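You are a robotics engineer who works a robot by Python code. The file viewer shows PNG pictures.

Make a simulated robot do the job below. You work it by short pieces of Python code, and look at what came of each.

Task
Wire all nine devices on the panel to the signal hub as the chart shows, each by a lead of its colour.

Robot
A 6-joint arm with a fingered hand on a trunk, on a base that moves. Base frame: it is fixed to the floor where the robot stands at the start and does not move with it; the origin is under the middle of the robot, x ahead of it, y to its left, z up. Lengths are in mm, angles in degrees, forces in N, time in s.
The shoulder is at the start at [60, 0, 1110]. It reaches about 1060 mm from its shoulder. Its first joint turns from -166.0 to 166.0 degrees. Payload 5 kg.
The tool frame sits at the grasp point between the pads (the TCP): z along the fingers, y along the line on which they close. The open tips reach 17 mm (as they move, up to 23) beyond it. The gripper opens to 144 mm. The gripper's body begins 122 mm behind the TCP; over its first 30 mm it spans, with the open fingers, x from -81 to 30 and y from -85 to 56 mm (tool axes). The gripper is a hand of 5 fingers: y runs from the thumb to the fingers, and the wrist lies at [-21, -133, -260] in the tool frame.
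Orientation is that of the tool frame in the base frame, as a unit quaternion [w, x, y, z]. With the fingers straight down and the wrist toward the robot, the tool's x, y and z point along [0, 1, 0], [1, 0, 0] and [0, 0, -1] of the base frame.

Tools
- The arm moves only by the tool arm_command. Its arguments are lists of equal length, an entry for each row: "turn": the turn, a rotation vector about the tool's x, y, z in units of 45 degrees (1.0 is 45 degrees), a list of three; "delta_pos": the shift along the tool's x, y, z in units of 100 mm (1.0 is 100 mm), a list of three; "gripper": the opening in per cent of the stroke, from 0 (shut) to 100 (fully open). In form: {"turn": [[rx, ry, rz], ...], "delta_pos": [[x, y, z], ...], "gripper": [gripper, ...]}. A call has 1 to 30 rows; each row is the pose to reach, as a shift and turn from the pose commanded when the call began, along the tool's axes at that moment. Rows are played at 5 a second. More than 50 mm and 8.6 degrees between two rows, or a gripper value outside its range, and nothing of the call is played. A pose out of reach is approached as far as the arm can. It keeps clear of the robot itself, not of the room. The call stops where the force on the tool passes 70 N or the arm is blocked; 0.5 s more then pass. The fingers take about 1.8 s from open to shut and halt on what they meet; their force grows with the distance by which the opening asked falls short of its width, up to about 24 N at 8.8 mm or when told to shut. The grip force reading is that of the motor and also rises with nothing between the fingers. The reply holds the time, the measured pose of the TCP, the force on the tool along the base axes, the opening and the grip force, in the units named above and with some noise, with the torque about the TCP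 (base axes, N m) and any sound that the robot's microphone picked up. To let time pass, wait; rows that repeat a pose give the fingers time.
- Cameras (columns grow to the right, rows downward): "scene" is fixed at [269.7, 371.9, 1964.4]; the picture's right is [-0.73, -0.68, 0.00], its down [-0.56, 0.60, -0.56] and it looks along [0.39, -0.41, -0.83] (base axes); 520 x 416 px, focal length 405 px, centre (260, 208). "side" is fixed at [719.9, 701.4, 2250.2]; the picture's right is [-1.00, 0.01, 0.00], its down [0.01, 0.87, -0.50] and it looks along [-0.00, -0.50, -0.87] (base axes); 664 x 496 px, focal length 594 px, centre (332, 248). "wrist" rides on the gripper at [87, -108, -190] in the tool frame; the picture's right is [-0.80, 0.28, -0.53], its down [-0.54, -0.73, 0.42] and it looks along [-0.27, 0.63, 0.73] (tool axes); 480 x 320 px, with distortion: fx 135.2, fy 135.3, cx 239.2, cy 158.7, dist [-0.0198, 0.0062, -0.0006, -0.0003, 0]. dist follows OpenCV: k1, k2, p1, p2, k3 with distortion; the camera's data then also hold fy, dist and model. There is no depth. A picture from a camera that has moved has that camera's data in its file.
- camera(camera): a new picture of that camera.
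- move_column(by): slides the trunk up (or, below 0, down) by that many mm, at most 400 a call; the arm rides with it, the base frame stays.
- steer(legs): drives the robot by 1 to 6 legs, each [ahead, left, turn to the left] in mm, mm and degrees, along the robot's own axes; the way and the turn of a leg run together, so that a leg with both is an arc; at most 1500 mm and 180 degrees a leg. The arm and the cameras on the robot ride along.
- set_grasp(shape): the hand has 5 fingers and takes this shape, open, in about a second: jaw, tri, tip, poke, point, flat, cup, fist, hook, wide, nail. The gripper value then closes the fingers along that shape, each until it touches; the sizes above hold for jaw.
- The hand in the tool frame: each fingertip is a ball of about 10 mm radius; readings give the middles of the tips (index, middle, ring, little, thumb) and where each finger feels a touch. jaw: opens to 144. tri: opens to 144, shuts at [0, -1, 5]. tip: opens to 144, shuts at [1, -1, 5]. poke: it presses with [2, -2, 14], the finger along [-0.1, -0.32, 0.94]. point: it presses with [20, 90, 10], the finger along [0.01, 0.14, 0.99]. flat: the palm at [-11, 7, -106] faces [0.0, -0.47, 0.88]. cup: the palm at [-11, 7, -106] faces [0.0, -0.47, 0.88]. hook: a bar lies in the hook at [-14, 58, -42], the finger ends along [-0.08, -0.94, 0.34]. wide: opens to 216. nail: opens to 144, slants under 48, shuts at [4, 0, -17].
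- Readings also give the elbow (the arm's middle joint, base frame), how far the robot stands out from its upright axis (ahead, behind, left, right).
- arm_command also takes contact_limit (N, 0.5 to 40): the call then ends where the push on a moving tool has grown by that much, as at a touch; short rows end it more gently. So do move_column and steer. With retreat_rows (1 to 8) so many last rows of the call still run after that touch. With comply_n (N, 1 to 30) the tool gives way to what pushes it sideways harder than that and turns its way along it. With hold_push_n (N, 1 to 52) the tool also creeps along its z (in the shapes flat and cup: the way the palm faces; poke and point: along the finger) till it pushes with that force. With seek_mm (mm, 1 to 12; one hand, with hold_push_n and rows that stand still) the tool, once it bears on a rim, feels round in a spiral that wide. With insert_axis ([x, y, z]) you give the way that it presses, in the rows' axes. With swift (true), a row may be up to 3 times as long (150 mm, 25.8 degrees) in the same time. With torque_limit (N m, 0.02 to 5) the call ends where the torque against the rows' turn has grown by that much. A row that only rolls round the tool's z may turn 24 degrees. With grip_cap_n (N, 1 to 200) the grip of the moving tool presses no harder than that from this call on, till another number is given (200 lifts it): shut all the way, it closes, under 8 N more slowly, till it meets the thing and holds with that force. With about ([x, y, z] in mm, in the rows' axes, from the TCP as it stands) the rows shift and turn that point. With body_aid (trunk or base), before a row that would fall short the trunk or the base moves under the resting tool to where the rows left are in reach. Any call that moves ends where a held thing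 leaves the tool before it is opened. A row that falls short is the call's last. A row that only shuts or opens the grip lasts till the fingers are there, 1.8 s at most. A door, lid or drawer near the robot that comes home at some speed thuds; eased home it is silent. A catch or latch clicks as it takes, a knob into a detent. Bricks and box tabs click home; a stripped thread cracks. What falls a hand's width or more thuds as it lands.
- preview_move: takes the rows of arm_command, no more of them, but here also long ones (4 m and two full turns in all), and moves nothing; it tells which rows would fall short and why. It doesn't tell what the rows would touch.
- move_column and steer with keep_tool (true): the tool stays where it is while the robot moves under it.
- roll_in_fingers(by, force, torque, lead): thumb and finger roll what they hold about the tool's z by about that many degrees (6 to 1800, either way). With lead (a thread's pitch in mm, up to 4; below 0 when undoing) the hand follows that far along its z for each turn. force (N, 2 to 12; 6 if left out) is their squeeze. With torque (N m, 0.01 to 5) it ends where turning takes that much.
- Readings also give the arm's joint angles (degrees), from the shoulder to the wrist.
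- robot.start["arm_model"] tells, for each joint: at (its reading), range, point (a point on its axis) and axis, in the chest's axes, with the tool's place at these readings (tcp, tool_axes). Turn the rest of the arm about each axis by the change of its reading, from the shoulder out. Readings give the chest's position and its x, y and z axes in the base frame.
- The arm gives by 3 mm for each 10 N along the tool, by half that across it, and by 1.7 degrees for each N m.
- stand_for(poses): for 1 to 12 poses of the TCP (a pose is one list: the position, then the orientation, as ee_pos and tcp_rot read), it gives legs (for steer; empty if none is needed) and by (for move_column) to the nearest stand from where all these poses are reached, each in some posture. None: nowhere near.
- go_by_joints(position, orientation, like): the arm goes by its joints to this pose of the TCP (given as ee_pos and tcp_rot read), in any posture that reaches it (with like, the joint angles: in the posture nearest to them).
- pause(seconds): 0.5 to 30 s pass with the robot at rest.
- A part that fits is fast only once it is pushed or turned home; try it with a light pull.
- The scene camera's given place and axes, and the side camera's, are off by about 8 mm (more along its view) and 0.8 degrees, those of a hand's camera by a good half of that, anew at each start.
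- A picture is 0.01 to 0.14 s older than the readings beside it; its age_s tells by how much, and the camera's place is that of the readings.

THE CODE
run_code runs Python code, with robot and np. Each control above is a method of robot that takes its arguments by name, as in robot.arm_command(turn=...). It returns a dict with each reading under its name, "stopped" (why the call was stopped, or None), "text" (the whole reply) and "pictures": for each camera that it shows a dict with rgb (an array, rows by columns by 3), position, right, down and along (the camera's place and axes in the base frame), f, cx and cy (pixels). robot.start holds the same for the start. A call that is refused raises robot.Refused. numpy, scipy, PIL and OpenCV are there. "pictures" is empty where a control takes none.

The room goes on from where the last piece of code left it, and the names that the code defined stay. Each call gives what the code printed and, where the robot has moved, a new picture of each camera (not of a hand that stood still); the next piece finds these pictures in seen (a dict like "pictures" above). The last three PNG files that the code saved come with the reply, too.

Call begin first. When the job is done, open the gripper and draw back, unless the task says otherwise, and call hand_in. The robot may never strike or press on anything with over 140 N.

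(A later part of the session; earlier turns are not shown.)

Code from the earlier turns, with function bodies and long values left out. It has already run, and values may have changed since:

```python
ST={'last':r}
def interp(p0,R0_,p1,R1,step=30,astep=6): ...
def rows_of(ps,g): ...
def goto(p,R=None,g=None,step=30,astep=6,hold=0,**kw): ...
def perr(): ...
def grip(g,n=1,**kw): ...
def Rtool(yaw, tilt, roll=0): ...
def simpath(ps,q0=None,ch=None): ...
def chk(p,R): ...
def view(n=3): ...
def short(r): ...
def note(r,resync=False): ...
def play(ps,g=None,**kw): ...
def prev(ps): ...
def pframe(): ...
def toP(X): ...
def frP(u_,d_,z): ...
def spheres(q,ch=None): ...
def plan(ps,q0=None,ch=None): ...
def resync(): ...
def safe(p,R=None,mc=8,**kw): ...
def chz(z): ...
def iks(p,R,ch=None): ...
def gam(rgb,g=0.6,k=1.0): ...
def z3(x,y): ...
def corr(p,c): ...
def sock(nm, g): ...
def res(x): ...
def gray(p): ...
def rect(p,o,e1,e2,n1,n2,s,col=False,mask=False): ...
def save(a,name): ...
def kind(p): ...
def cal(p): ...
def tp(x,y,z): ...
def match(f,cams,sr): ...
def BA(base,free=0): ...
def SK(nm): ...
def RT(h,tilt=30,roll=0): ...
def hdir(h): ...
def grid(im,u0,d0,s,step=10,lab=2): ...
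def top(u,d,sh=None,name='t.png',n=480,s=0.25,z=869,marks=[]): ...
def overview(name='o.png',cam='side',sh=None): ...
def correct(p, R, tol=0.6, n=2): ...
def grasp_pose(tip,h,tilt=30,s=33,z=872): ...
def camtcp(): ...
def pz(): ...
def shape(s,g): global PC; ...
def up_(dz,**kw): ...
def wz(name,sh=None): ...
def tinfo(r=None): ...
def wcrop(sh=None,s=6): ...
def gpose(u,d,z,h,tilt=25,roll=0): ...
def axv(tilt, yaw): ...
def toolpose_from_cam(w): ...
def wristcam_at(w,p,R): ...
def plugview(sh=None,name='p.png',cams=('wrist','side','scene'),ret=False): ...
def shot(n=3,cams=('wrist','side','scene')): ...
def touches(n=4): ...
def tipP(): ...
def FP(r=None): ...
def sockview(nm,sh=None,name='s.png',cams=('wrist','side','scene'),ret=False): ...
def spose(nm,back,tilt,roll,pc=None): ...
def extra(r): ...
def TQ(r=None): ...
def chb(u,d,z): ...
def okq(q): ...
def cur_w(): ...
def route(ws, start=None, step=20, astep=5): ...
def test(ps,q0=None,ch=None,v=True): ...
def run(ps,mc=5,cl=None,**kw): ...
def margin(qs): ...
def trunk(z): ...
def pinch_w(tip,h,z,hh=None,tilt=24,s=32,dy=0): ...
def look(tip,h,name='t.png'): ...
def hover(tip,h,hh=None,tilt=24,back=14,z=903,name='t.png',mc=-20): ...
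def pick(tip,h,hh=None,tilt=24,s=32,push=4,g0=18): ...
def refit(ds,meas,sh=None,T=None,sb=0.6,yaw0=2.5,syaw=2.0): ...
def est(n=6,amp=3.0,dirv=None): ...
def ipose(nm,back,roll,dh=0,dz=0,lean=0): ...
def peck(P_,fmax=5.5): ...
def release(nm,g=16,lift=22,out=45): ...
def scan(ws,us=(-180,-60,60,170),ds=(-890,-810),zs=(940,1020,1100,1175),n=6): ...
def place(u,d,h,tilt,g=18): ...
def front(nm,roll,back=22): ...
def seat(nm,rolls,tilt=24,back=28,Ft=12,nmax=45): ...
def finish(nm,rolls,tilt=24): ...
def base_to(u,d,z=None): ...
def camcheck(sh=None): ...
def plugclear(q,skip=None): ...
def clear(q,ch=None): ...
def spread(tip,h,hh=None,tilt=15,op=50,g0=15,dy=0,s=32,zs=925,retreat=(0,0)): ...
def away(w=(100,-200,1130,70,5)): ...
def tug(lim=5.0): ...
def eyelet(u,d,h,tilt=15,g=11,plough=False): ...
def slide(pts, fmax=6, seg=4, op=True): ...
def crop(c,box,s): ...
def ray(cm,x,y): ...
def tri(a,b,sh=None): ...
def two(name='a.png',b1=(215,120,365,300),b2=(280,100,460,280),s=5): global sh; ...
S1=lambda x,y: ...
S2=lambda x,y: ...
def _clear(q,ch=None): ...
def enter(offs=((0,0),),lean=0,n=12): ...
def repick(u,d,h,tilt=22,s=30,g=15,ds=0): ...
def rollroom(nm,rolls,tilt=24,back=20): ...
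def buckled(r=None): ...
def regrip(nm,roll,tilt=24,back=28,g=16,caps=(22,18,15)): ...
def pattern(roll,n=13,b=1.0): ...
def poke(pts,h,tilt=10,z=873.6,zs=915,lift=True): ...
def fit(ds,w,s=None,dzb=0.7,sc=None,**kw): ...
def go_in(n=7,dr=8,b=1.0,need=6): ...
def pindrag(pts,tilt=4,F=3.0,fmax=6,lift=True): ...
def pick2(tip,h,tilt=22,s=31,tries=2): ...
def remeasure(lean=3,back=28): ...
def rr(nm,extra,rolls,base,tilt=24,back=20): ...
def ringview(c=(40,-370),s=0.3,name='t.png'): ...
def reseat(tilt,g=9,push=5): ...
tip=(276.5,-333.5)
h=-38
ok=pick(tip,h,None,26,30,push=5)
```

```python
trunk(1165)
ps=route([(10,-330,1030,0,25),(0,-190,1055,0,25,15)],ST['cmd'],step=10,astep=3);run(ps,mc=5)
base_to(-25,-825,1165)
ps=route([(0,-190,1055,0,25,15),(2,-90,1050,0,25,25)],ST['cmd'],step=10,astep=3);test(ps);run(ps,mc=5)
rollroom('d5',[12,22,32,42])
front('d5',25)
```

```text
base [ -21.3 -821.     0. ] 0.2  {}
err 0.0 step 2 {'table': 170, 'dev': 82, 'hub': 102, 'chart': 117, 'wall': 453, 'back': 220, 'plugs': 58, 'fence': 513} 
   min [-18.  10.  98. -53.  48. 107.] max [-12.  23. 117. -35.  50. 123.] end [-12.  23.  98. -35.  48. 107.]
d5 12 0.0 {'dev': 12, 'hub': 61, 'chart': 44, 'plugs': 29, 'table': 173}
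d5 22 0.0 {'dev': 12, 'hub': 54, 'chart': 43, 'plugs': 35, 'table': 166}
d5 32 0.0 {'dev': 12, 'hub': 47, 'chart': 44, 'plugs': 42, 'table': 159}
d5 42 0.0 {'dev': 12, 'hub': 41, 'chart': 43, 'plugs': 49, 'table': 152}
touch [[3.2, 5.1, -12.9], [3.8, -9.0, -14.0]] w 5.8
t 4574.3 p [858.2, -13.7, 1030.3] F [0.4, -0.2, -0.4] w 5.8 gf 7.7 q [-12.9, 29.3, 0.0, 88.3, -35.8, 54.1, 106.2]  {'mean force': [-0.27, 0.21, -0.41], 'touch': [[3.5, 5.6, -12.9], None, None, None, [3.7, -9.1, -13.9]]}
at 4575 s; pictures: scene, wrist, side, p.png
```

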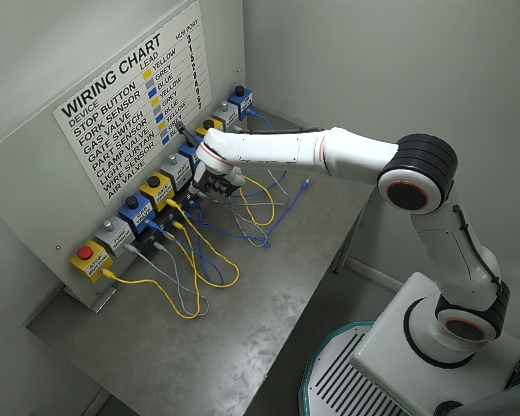

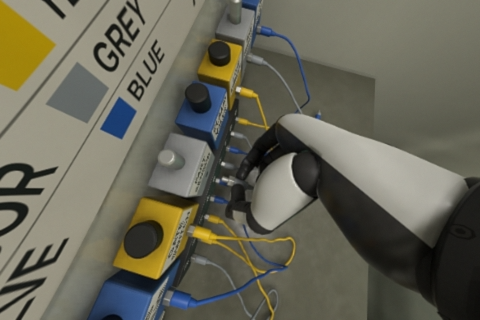

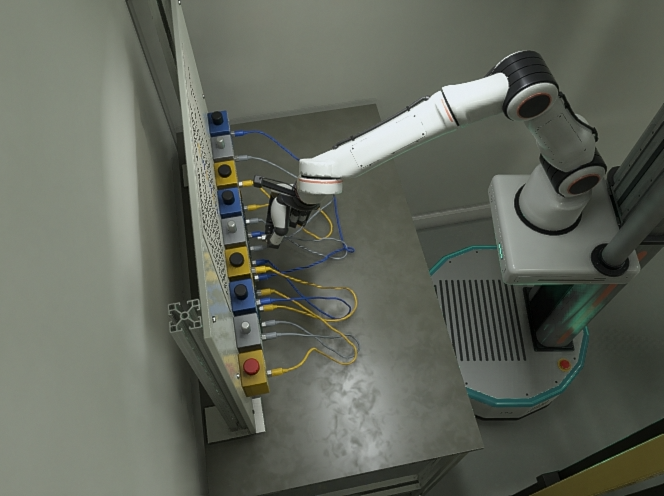

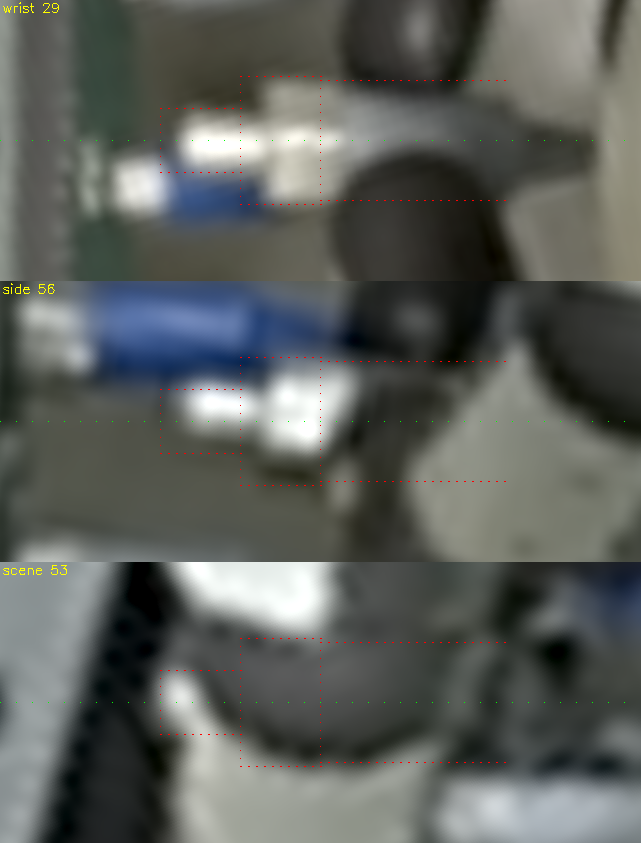

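```python
fit(2.4,[(6,0.0),(17.5,-0.3),(43,-1.2),(53,-1.4)],[(7,1.5),(18,0.0),(23,-1.0)],sc=[(2.5,1.1)],yaw0=3.5,syaw=3)
plugview()
```

```text
dy,dz [-1.1 -2.7] bias [-0.  -0.1 -0.1] tip [30.  -4.7 -3.9] tilt 17.6 yaw 4.9
at 4575 s; pictures: p.png
```

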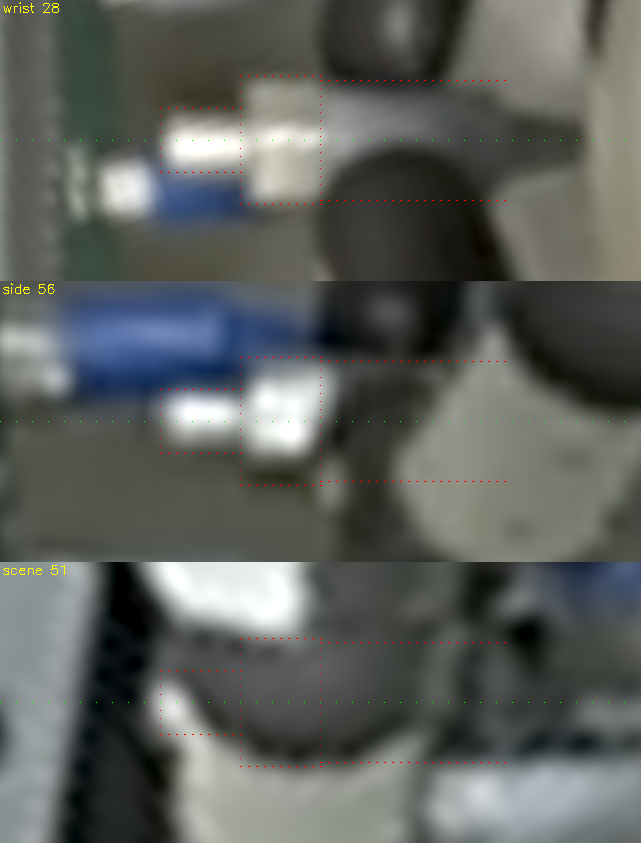

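```python
hit=go_in(n=3,b=0.7);print(hit)
```

```text
roll 25.0 lean 0 room 10.8
est [ 0.8 -1.2  0. ]
(-0.05, 0.7) k 6.0 span 5.4 [-0.2  0.1  0.2  0.6  1.8  1.9  2.7  2.7  3.5  3.   3.1  4.6  5.9] [-3.  -5.9  1.5] 3.9
hit True [  -0.7    5.1 1044.5]
w 3.9 gf 17.9 tips [4.4, 11.4, -15.1] [3.0, -16.4, -16.3] touch [3.4, 4.2, -11.4] [9.1, -9.7, -8.8] [] F [-6.32, 1.82, 1.53] 
True
at 4596 s; pictures: scene, wrist, side, s.png
```

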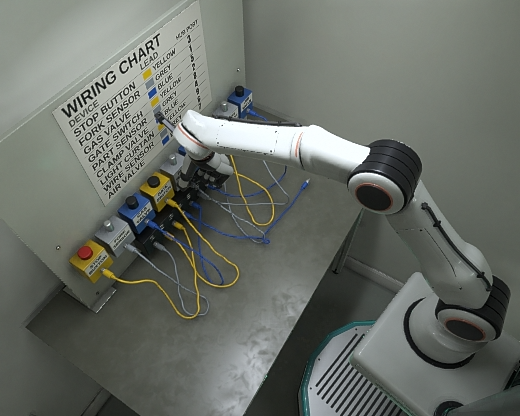

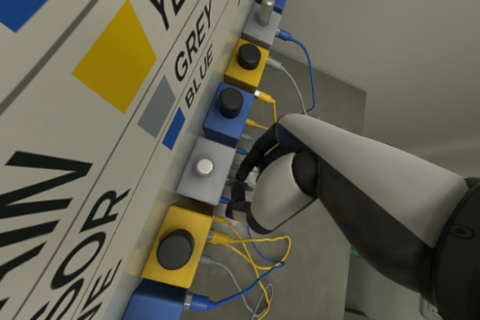

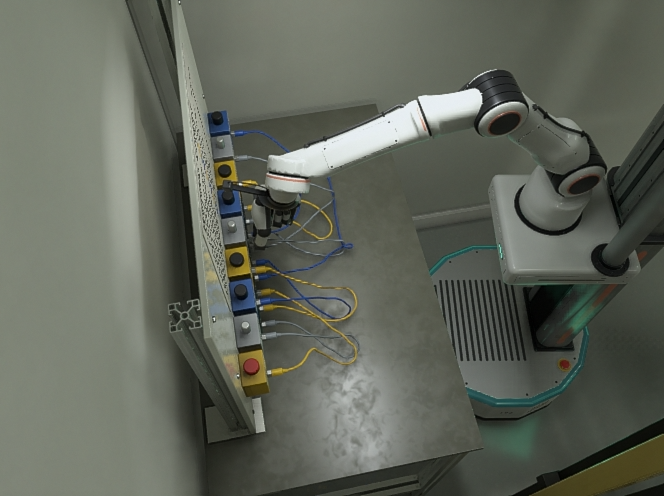

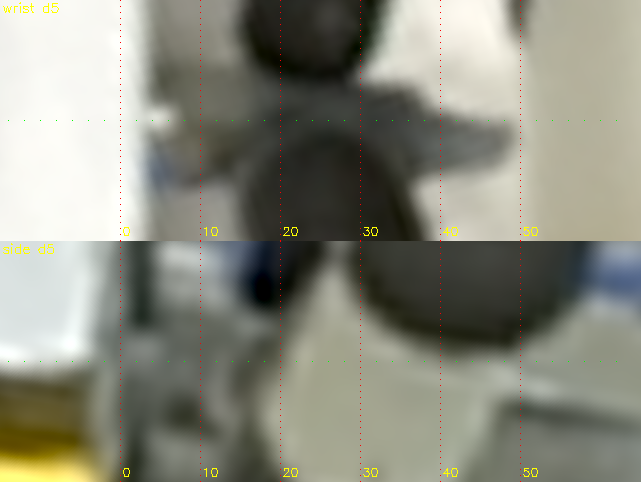

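```python
finish('d5',[22,32,42])
```

```text
est [0.4 0.8 0.1]
pre [-1.1  0.6  0.1] None w 6.7 gf 18.3 tips [5.7, 11.8, -16.4] [3.2, -17.0, -18.6] touch [6.2, 4.2, -15.1] [2.1, -9.2, -16.3] [] F [-0.59, -1.24, -0.24] 
22:1.3/4 22:2.6/7 22:3.9/9 32:4.6/9 42:5.3/9 32:6.2/10 22:6.6/10 32:7.0/9 42:7.8/11 32:8.1/8 22:9.1/10 SNAP 32:9.7/7 42:11.0/9 32:11.8/10 22:12.2/11
o [ 1.9 12.2  1.1] F [ -0.2 -10.6   3.3] w 6.5
tug held 5.9 N at 8.3 mm, push again -10.6 {}
DONE ['d1', 'h1', 'd2', 'h2', 'h3', 'd3', 'h4', 'h5', 'd4', 'h6', 'h7', 'h8', 'h9', 'd7', 'd8', 'd9', 'd5']
at 4642 s; pictures: scene, wrist, side, s.png
```

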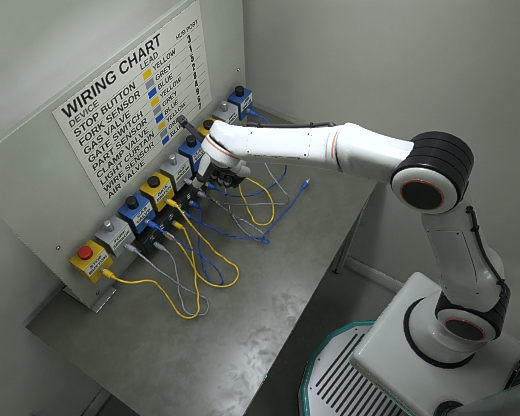

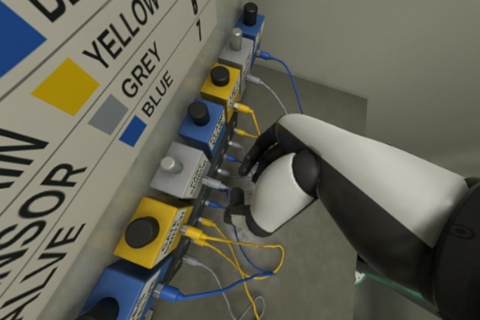

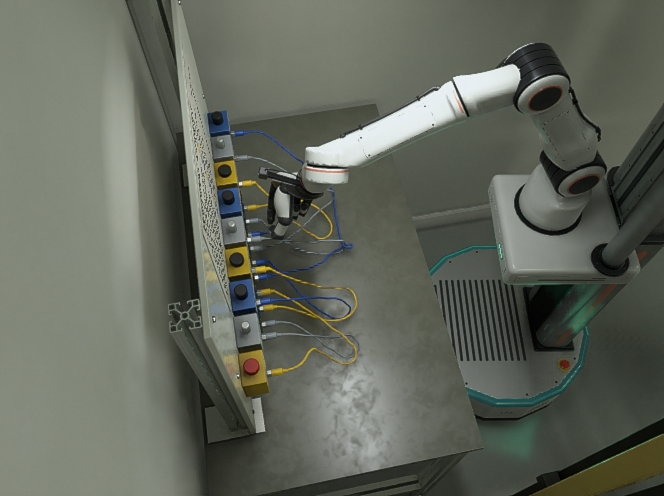

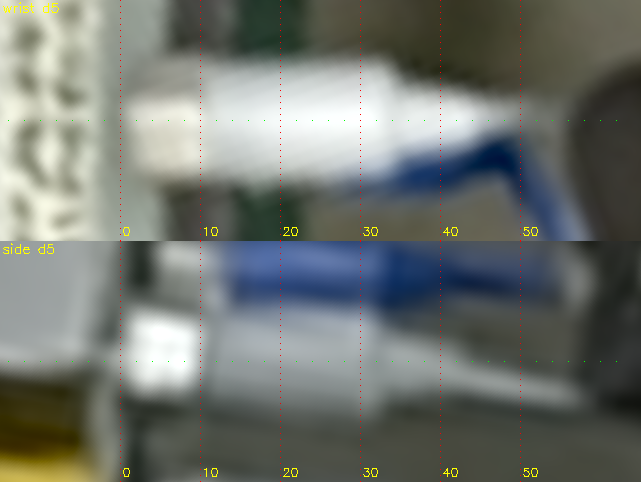

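```python
c=pz();run(route([(c[0]+5,-150,1120,5,22,20),(150,-300,1120,10,22,0)],ST['cmd'],step=25,astep=6),mc=0)
base_to(0,-970,1080)
run(route([(150,-300,1120,10,22,0),(270,-385,1000,10,15,0)],ST['cmd'],step=20,astep=4),mc=0);est(2)
sh=shot();overview();sh['wrist']=wristcam_at(sh['wrist'],*sh['cmd']);top(280,-250,sh,n=600,s=0.3)
```

```text
base [  -6.5 -971.3    0. ] -0.2  {}
at 4656 s; pictures: scene, wrist, side, o.png, t.png
```

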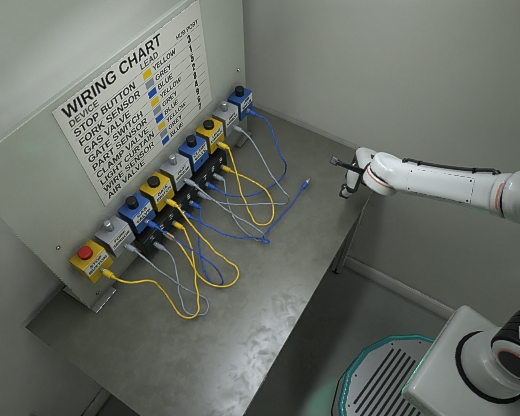

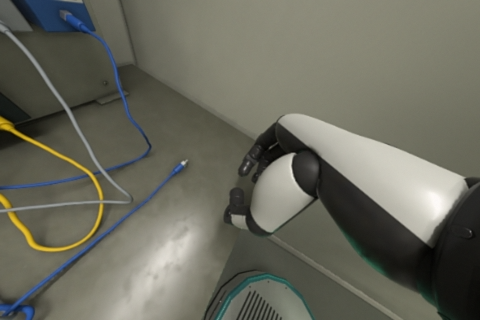

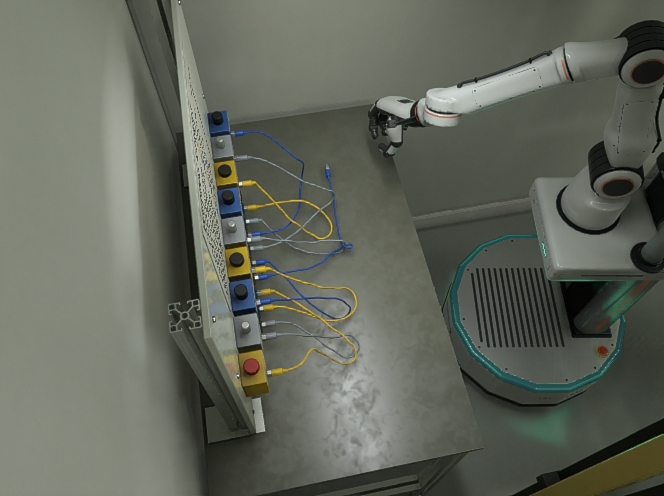

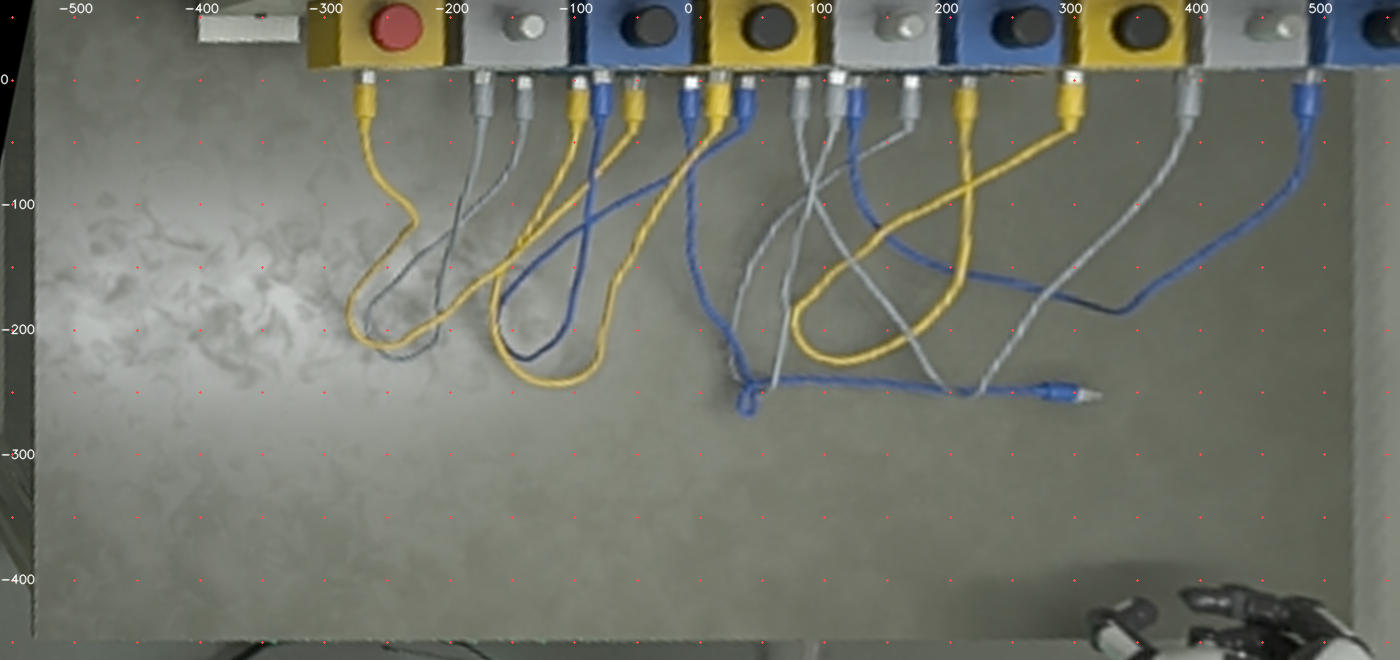

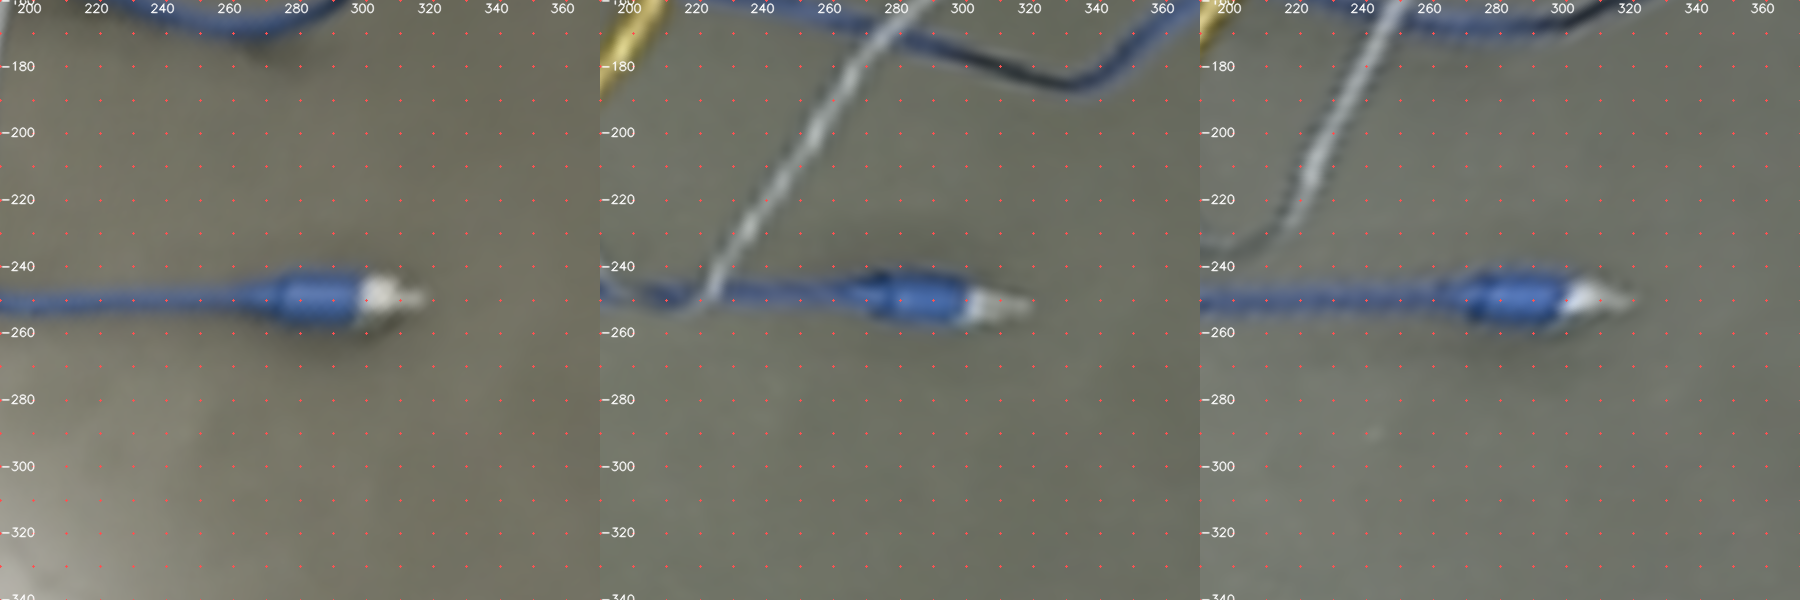

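```python
trunk(970)
poke([(272,-228),(270,-260),(264,-300),(255,-330)],10)
up_(20);shape('nail',18)
run(route([(250,-410,960,10,15)],ST['cmd'],step=15),mc=0);est(3)
sh=shot();sh['wrist']=wristcam_at(sh['wrist'],*sh['cmd']);top(270,-330,sh,n=600,s=0.3)
```

```text
poke down [ 273.8 -226.7  870.2] [[-4.9, 2.1, 12.9], None, None, None, None]
(270, -260) [-0.8 -0.4  0.2] 
(264, -300) [0.3 0.7 0.1] 
(255, -330) [-0.6  0.6 -0.3]
at 4686 s; pictures: scene, wrist, side, t.png
```

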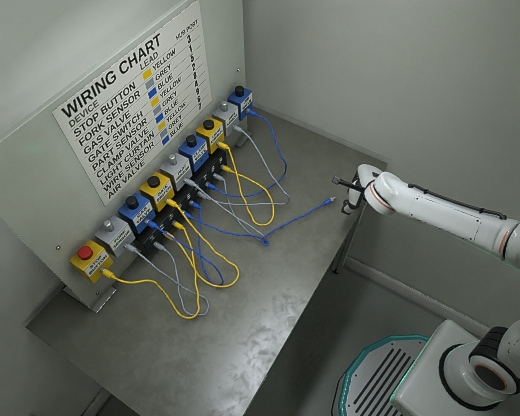

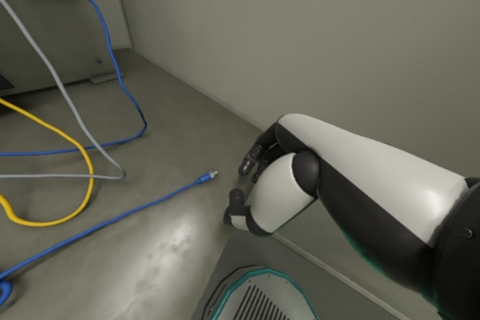

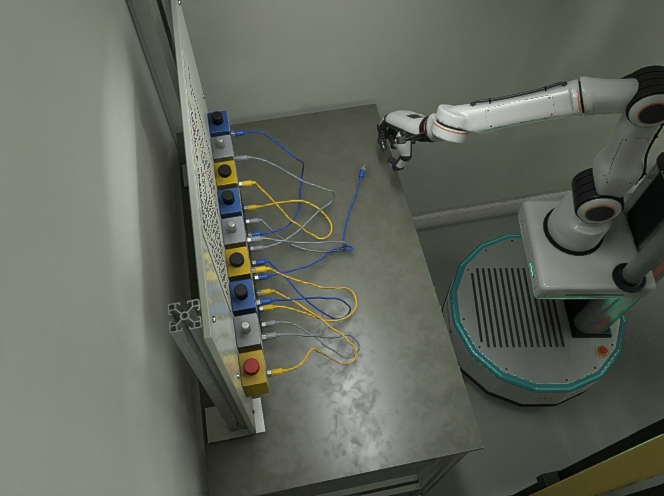

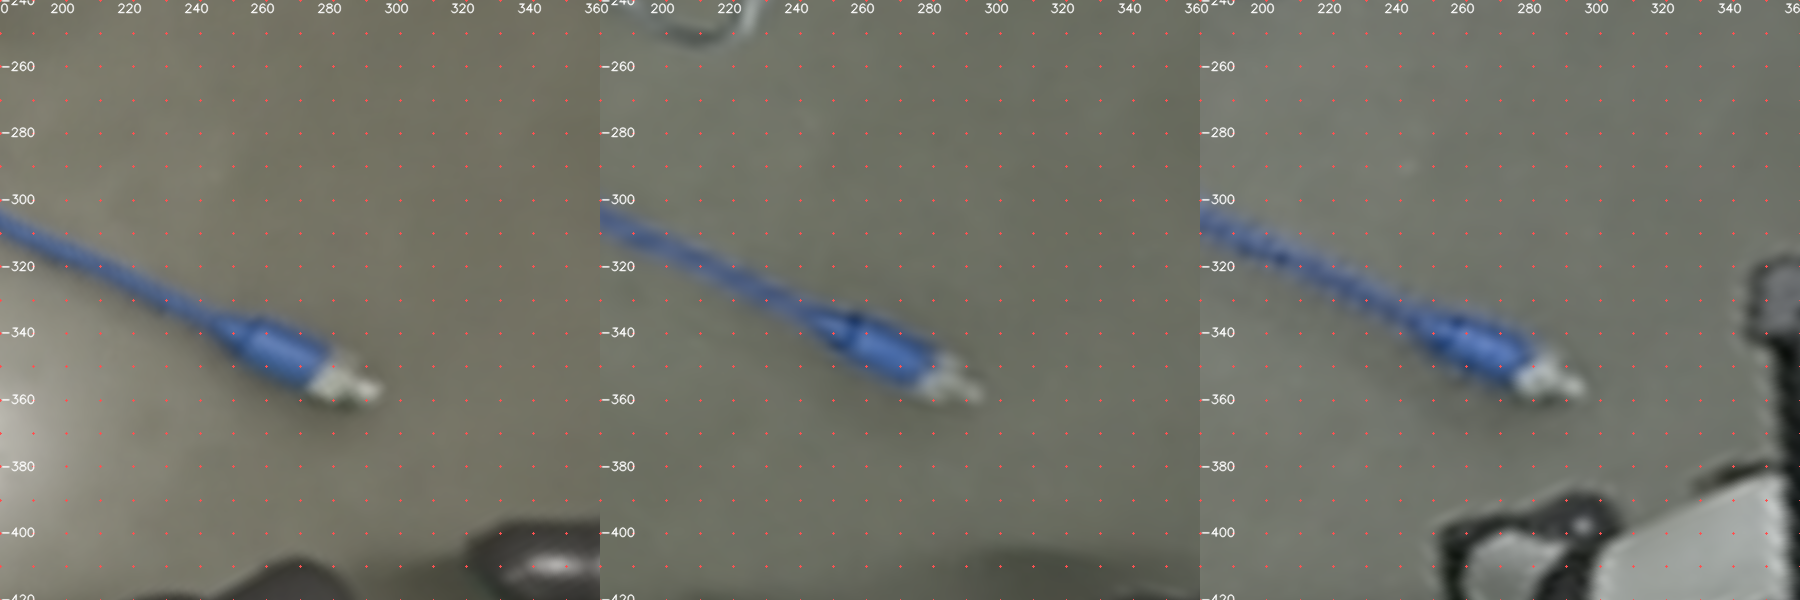

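```python
tip=(295.5,-358);h=-114
ws=[(265,-370,950,50,6),pinch_w(tip,h,905,h+180,4,29)]
ps=route(ws,ST['cmd'],step=12,astep=3)
ps2=[(269,-346,890,66,4),(250,-362,892,122,4),(250,-362,882,122,4)]
qs,ok,c=test(ps+route([ws[-1],pinch_w(tip,h,872,h+180,4,29)]+ps2,step=10,astep=3));print(ok)
if ok:
    run(ps,mc=0);est(3)
    ok=pick(tip,h,h+180,4,29);print(ok)
    if ok:
        grip(0,3,grip_cap_n=18);run(route(ps2,ST['cmd'],step=10,astep=3),mc=0);tinfo();est(2);place(250,-362,122,4)
        run(route([(250,-362,940,122,4),(220,-375,985,60,10),(190,-410,975,10,20)],ST['cmd'],step=15,astep=4),mc=0);est(3)
sh=shot();overview();sh['wrist']=wristcam_at(sh['wrist'],*sh['cmd']);top(250,-350,sh,n=600,s=0.3)
```

```text
err 0.0 step 7 {'table': 9, 'dev': 281, 'hub': 289, 'chart': 326, 'wall': 134, 'back': 429, 'plugs': 236, 'fence': 560} 
   min [   8.   -2.   89.  -52.   25. -108.] max [ 26.  26. 117.  28.  72.  76.] end [  26.   26.   90.   23.   71. -108.]
True
down [[8.1, 17.8, -4.8], None, None, None, None] [ 269.5 -345.7  872. ]
w 10.0 gf 7.2 tips [5.7, 12.0, -16.7] [3.0, -17.2, -19.0] touch [6.3, 7.2, -13.0] [3.2, -7.5, -15.6] [] F [-0.66, -0.35, 4.27] 
w 6.4 gf 24.4 tips [5.2, 11.8, -15.8] [3.2, -16.1, -18.1] touch [4.4, 6.4, -14.0] [2.4, -8.0, -14.9] [] F [0.18, 0.02, 0.19] 
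True
w 6.4 gf 18.0 tips [4.5, 12.6, -15.8] [3.8, -16.0, -18.4] touch [3.5, 5.9, -14.3] [2.9, -8.2, -14.2] [] F [0.3, 0.6, 0.4] 
placed [ 249.9 -363.2  871.6]
at 4729 s; pictures: scene, wrist, side, o.png, t.png
```

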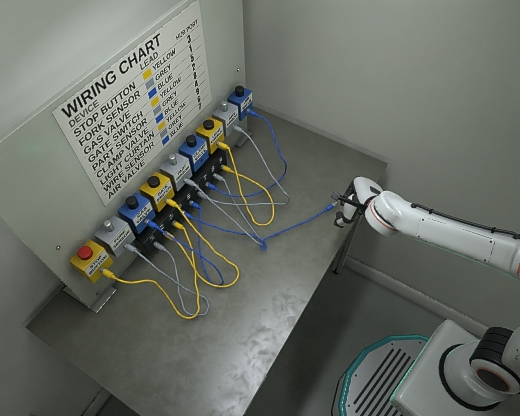

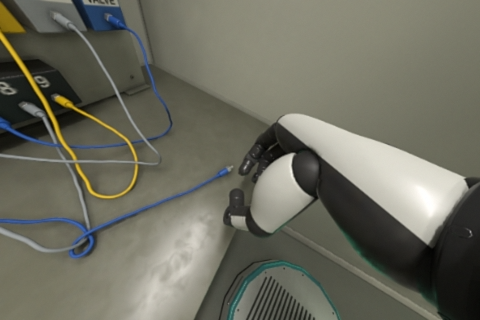

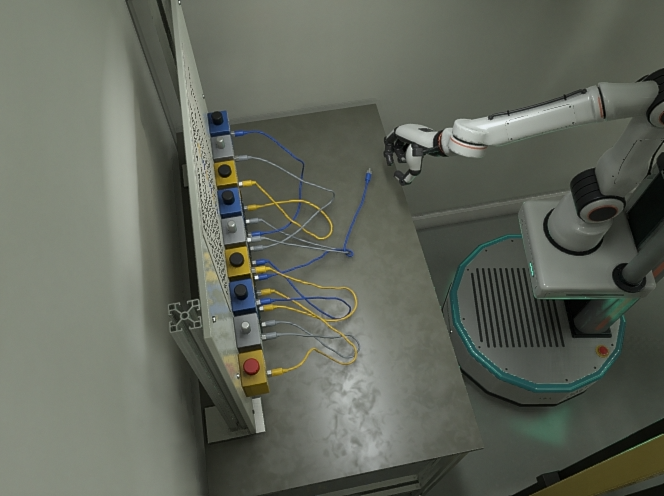

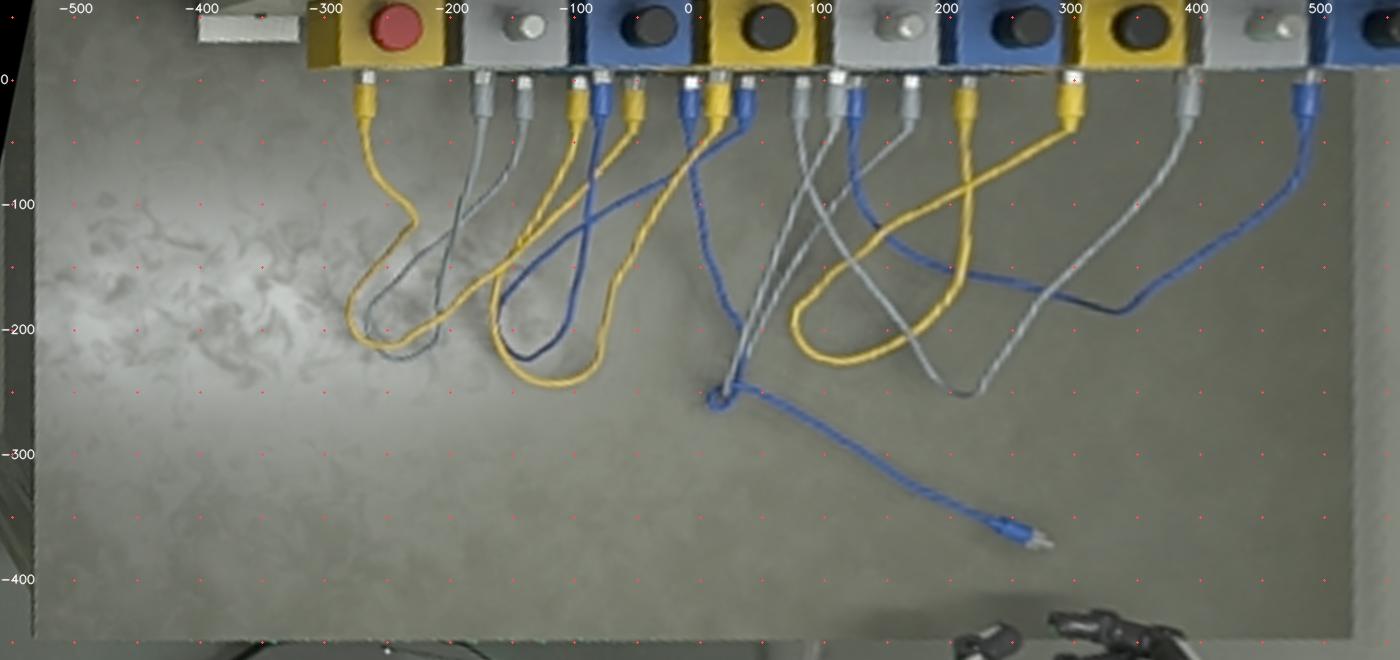

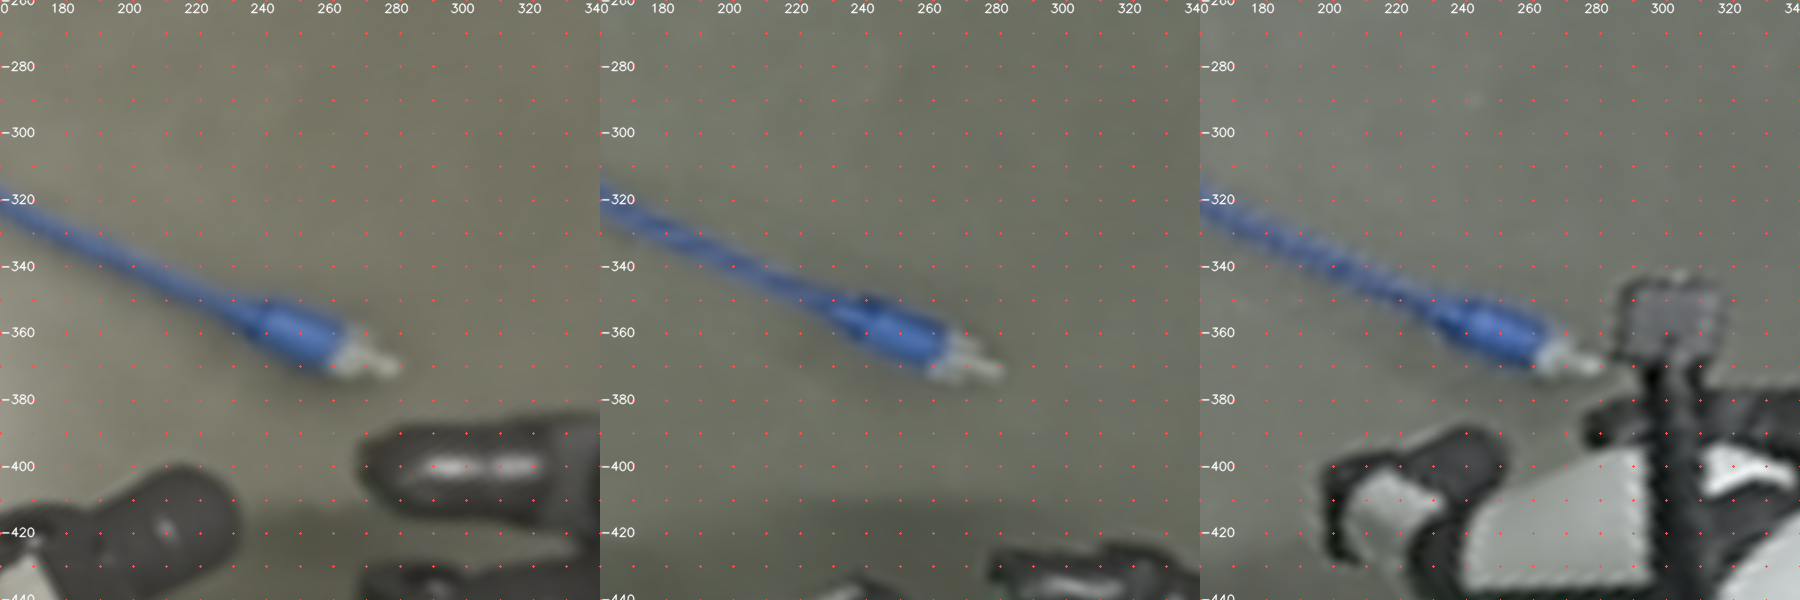

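```python
tip=(281,-371);h=-111
for hh in (-111,-104,-98):
    print(hh)
    o=scan([pinch_w(tip,h,920,hh,27,32),pinch_w(tip,h,872,hh,27,32)],us=(-180,-100,-20,60,170),ds=(-970,-890,-820),zs=(940,1020,1100,1175),n=5)
```

```text
-111
(24, -180, -820, 1020, [20.0, 44.0, 68.0, -74.0, 129.0, 136.0], [20.0, 47.0, 70.0, -70.0, 122.0, 142.0])
(21, -180, -890, 1175, [17.0, 68.0, 47.0, -70.0, 126.0, 141.0], [17.0, 73.0, 45.0, -68.0, 122.0, 145.0])
(21, -180, -890, 1100, [17.0, 62.0, 48.0, -77.0, 134.0, 133.0], [17.0, 66.0, 48.0, -72.0, 128.0, 139.0])
(19, 170, -970, 1175, [-11.0, 67.0, 50.0, -136.0, -136.0, 82.0], [-11.0, 72.0, 48.0, -139.0, -131.0, 80.0])
(16, 170, -890, 1020, [-11.0, 40.0, 76.0, -134.0, -139.0, 85.0], [-11.0, 43.0, 77.0, -140.0, -130.0, 79.0])
-104
(24, -180, -890, 1100, [16.0, 58.0, 56.0, -73.0, 124.0, 137.0], [16.0, 62.0, 56.0, -70.0, 119.0, 142.0])
(23, -180, -820, 1020, [19.0, 41.0, 74.0, -73.0, 121.0, 137.0], [19.0, 44.0, 76.0, -69.0, 115.0, 143.0])
(22, -100, -890, 1020, [10.0, 46.0, 65.0, -75.0, 133.0, 135.0], [10.0, 49.0, 67.0, -70.0, 125.0, 142.0])
(21, -100, -820, 940, [13.0, 31.0, 79.0, -78.0, 134.0, 131.0], [13.0, 33.0, 82.0, -72.0, 125.0, 139.0])
(21, -180, -820, 940, [19.0, 37.0, 69.0, -82.0, 134.0, 124.0], [19.0, 39.0, 72.0, -76.0, 126.0, 132.0])
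-98
(29, -180, -820, 940, [18.0, 34.0, 74.0, -79.0, 126.0, 125.0], [18.0, 36.0, 77.0, -74.0, 119.0, 133.0])
(28, -180, -890, 1020, [15.0, 49.0, 60.0, -78.0, 127.0, 128.0], [15.0, 52.0, 62.0, -74.0, 121.0, 135.0])
(27, -100, -820, 940, [12.0, 28.0, 83.0, -76.0, 128.0, 132.0], [12.0, 30.0, 86.0, -71.0, 120.0, 139.0])
(24, -100, -890, 1020, [9.0, 43.0, 70.0, -74.0, 126.0, 136.0], [9.0, 46.0, 72.0, -69.0, 119.0, 142.0])
(23, -180, -820, 1020, [18.0, 38.0, 79.0, -72.0, 115.0, 137.0], [18.0, 41.0, 81.0, -69.0, 109.0, 143.0])
at 4729 s; pictures: none, as the robot has not moved
```

```python
run(route([(230,-380,985,-35,25)],ST['cmd'],step=15,astep=4),mc=0)
base_to(-165,-850,1020)
ws=[(235,-365,960,-70,27),pinch_w(tip,h,935,-106,27,46,-6),pinch_w(tip,h,903,-106,27,46,-6)]
ps=route(ws,ST['cmd'],step=12,astep=3);qs,ok,c=test(ps+route([ws[-1],pinch_w(tip,h,872,-106,27,32)]));print(ok)
if ok: run(ps);est(3);look(tip,h)
```

```text
base [-155.3 -854.6    0. ] -0.3  {}
err 0.0 step 4 {'table': 8, 'dev': 130, 'hub': 164, 'chart': 177, 'wall': 249, 'back': 280, 'plugs': 90, 'fence': 419} 
   min [ 12.   5.  65. -78.  66. 121.] max [ 16.  48. 116. -70. 133. 141.] end [ 16.  48.  69. -70. 122. 141.]
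True
at 4746 s; pictures: scene, wrist, side, t.png
```

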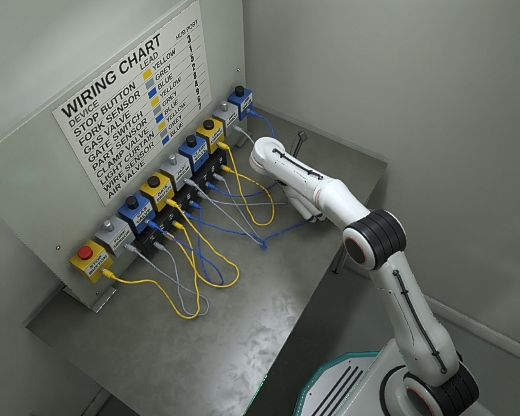

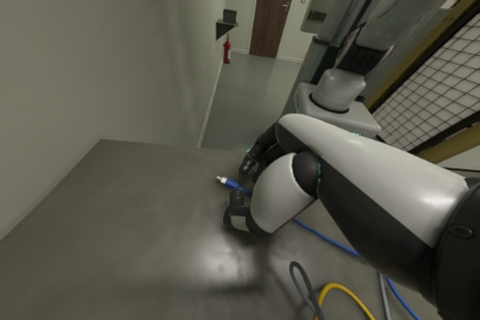

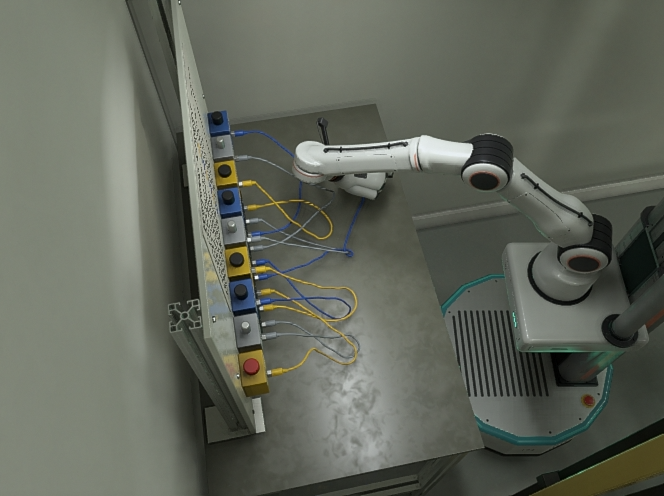

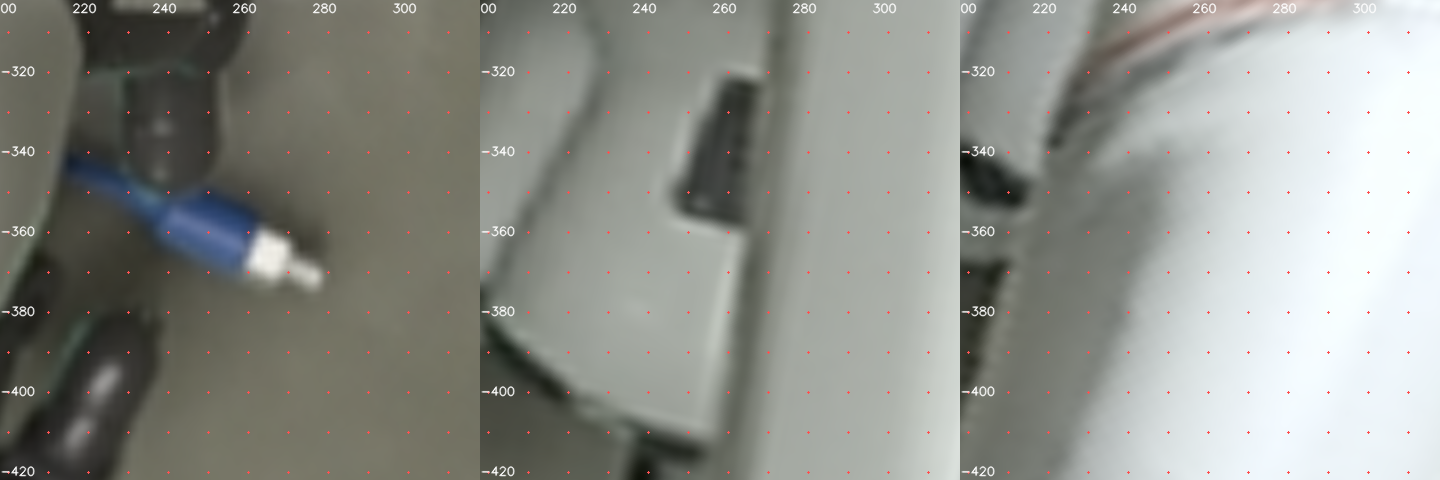

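```python
tip=(280,-371);h=-112
ok=pick(tip,h,-108,27,33,push=5);print(ok)
if ok:
    grip(0,3,grip_cap_n=18);tinfo()
    ps=route([(250,-360,900,-108,27),(215,-385,935,-75,27),(150,-400,970,-35,26),(90,-380,1010,0,25)],ST['cmd'],step=10,astep=2.5);test(ps);run(ps,mc=5);tinfo()
    ST['T']=touches(2);sh=shot();overview();plugview()
```

```text
down [[-3.5, 17.5, -6.8], None, None, None, [-1.9, -15.6, -6.1]] [ 250.1 -357.6  873. ]
w 8.4 gf 7.4 tips [4.8, 13.3, -16.9] [4.9, -17.5, -17.5] touch [2.6, 6.8, -12.6] [1.1, -10.8, -14.1] [] F [0.23, -0.21, 4.76] 
w 7.2 gf 10.6 tips [5.1, 12.4, -16.2] [4.0, -17.1, -18.0] touch [4.2, 4.7, -14.7] [1.8, -9.6, -15.1] [] F [-0.07, -0.24, -0.08] 
True
w 6.7 gf 8.4 tips [5.1, 12.4, -16.2] [4.0, -17.1, -18.0] touch [4.1, 5.6, -14.1] [2.4, -8.5, -15.7] [] F [0.09, 0.12, 0.01] 
err 0.0 step 3 {'table': 29, 'dev': 137, 'hub': 171, 'chart': 184, 'wall': 247, 'back': 287, 'plugs': 94, 'fence': 375} 
   min [  6. -20.  67. -73.  45.  98.] max [ 16.  47. 135. -58. 128. 139.] end [  9. -20. 135. -58.  45.  98.]
err 0.0 step 3 {'table': 29, 'dev': 137, 'hub': 171, 'chart': 184, 'wall': 247, 'back': 287, 'plugs': 94, 'fence': 375} 
   min [  6. -20.  67. -73.  45.  98.] max [ 16.  47. 135. -58. 128. 139.] end [  9. -20. 135. -58.  45.  98.]
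Traceback (most recent call last):
  File "code301", line 5, in <module>
    ps=route([(250,-360,900,-108,27),(215,-385,935,-75,27),(150,-400,970,-35,26),(90,-380,1010,0,25)],ST['cmd'],step=10,astep=2.5);test(ps);run(ps,mc=5);tinfo()
                                                                                                                                            ~~~^^^^^^^^^
  File "code48", line 19, in run
    if not ok or min(c.values())<mc: test(ps);raise RuntimeError('plan fails')
                                              ^^^^^^^^^^^^^^^^^^^^^^^^^^^^^^^^
RuntimeError: plan fails
at 4761 s; pictures: scene, wrist, side
```

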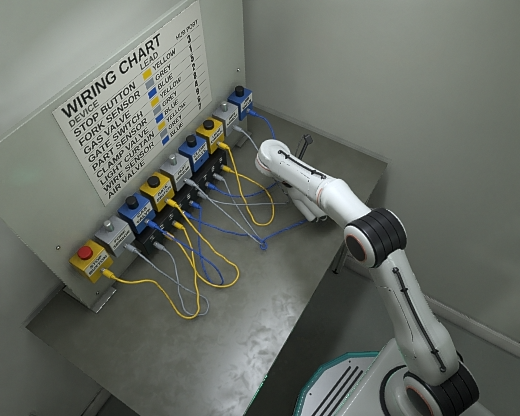

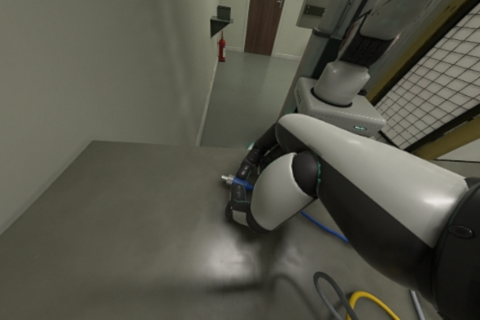

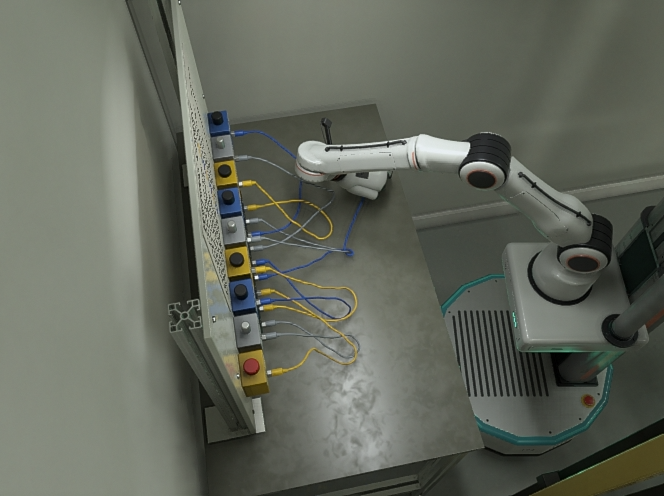

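```python
ps=route([(250,-360,900,-108,27),(225,-350,940,-80,27),(170,-310,1000,-45,26)],ST['cmd'],step=10,astep=2.5);test(ps);run(ps,mc=5);tinfo()
trunk(1165)
ps=route([(170,-310,1000,-45,26),(115,-230,1045,-15,25),(84,-150,1052,0,25,3)],ST['cmd'],step=10,astep=2.5);test(ps);run(ps,mc=5);tinfo()
base_to(50,-825,1165)
o=rollroom('d6',[-15,-10,-5,0,5,10])
ST['T']=touches(2);sh=shot();plugview()
```

```text
err 0.0 step 2 {'table': 29, 'dev': 137, 'hub': 171, 'chart': 184, 'wall': 247, 'back': 287, 'plugs': 94, 'fence': 419} 
   min [  4.  13.  67. -73.  85. 123.] max [ 16.  47. 103. -72. 128. 138.] end [  4.  13. 103. -72.  85. 123.]
w 6.6 gf 7.9 tips [5.1, 12.4, -16.2] [4.0, -17.1, -18.0] touch [4.6, 5.2, -13.9] [2.9, -9.1, -14.2] [] F [-0.1, 0.2, 0.2] 
err 0.0 step 2 {'table': 136, 'dev': 142, 'hub': 163, 'chart': 177, 'wall': 330, 'back': 280, 'plugs': 98, 'fence': 418} 
   min [  1.  18. 103. -74.  43. 115.] max [  4.  25. 112. -65.  70. 144.] end [  1.  22. 103. -65.  43. 115.]
w 6.7 gf 8.2 tips [5.1, 12.4, -16.2] [4.0, -17.1, -18.0] touch [4.2, 5.7, -14.4] [3.2, -8.4, -14.9] [] F [0.3, 0.1, 0.1] 
base [  51.9 -820.9    0. ] -0.4  {}
d6 -15 0.0 {'dev': 12, 'hub': 58, 'chart': 44, 'plugs': 16, 'table': 170}
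d6 -10 0.0 {'dev': 12, 'hub': 62, 'chart': 44, 'plugs': 21, 'table': 174}
d6 -5 0.0 {'dev': 12, 'hub': 65, 'chart': 44, 'plugs': 22, 'table': 177}
d6 0 0.0 {'dev': 12, 'hub': 69, 'chart': 44, 'plugs': 19, 'table': 181}
d6 5 0.0 {'dev': 12, 'hub': 66, 'chart': 44, 'plugs': 13, 'table': 179}
d6 10 0.0 {'dev': 12, 'hub': 63, 'chart': 44, 'plugs': 8, 'table': 175}
at 4781 s; pictures: scene, wrist, side, p.png
```

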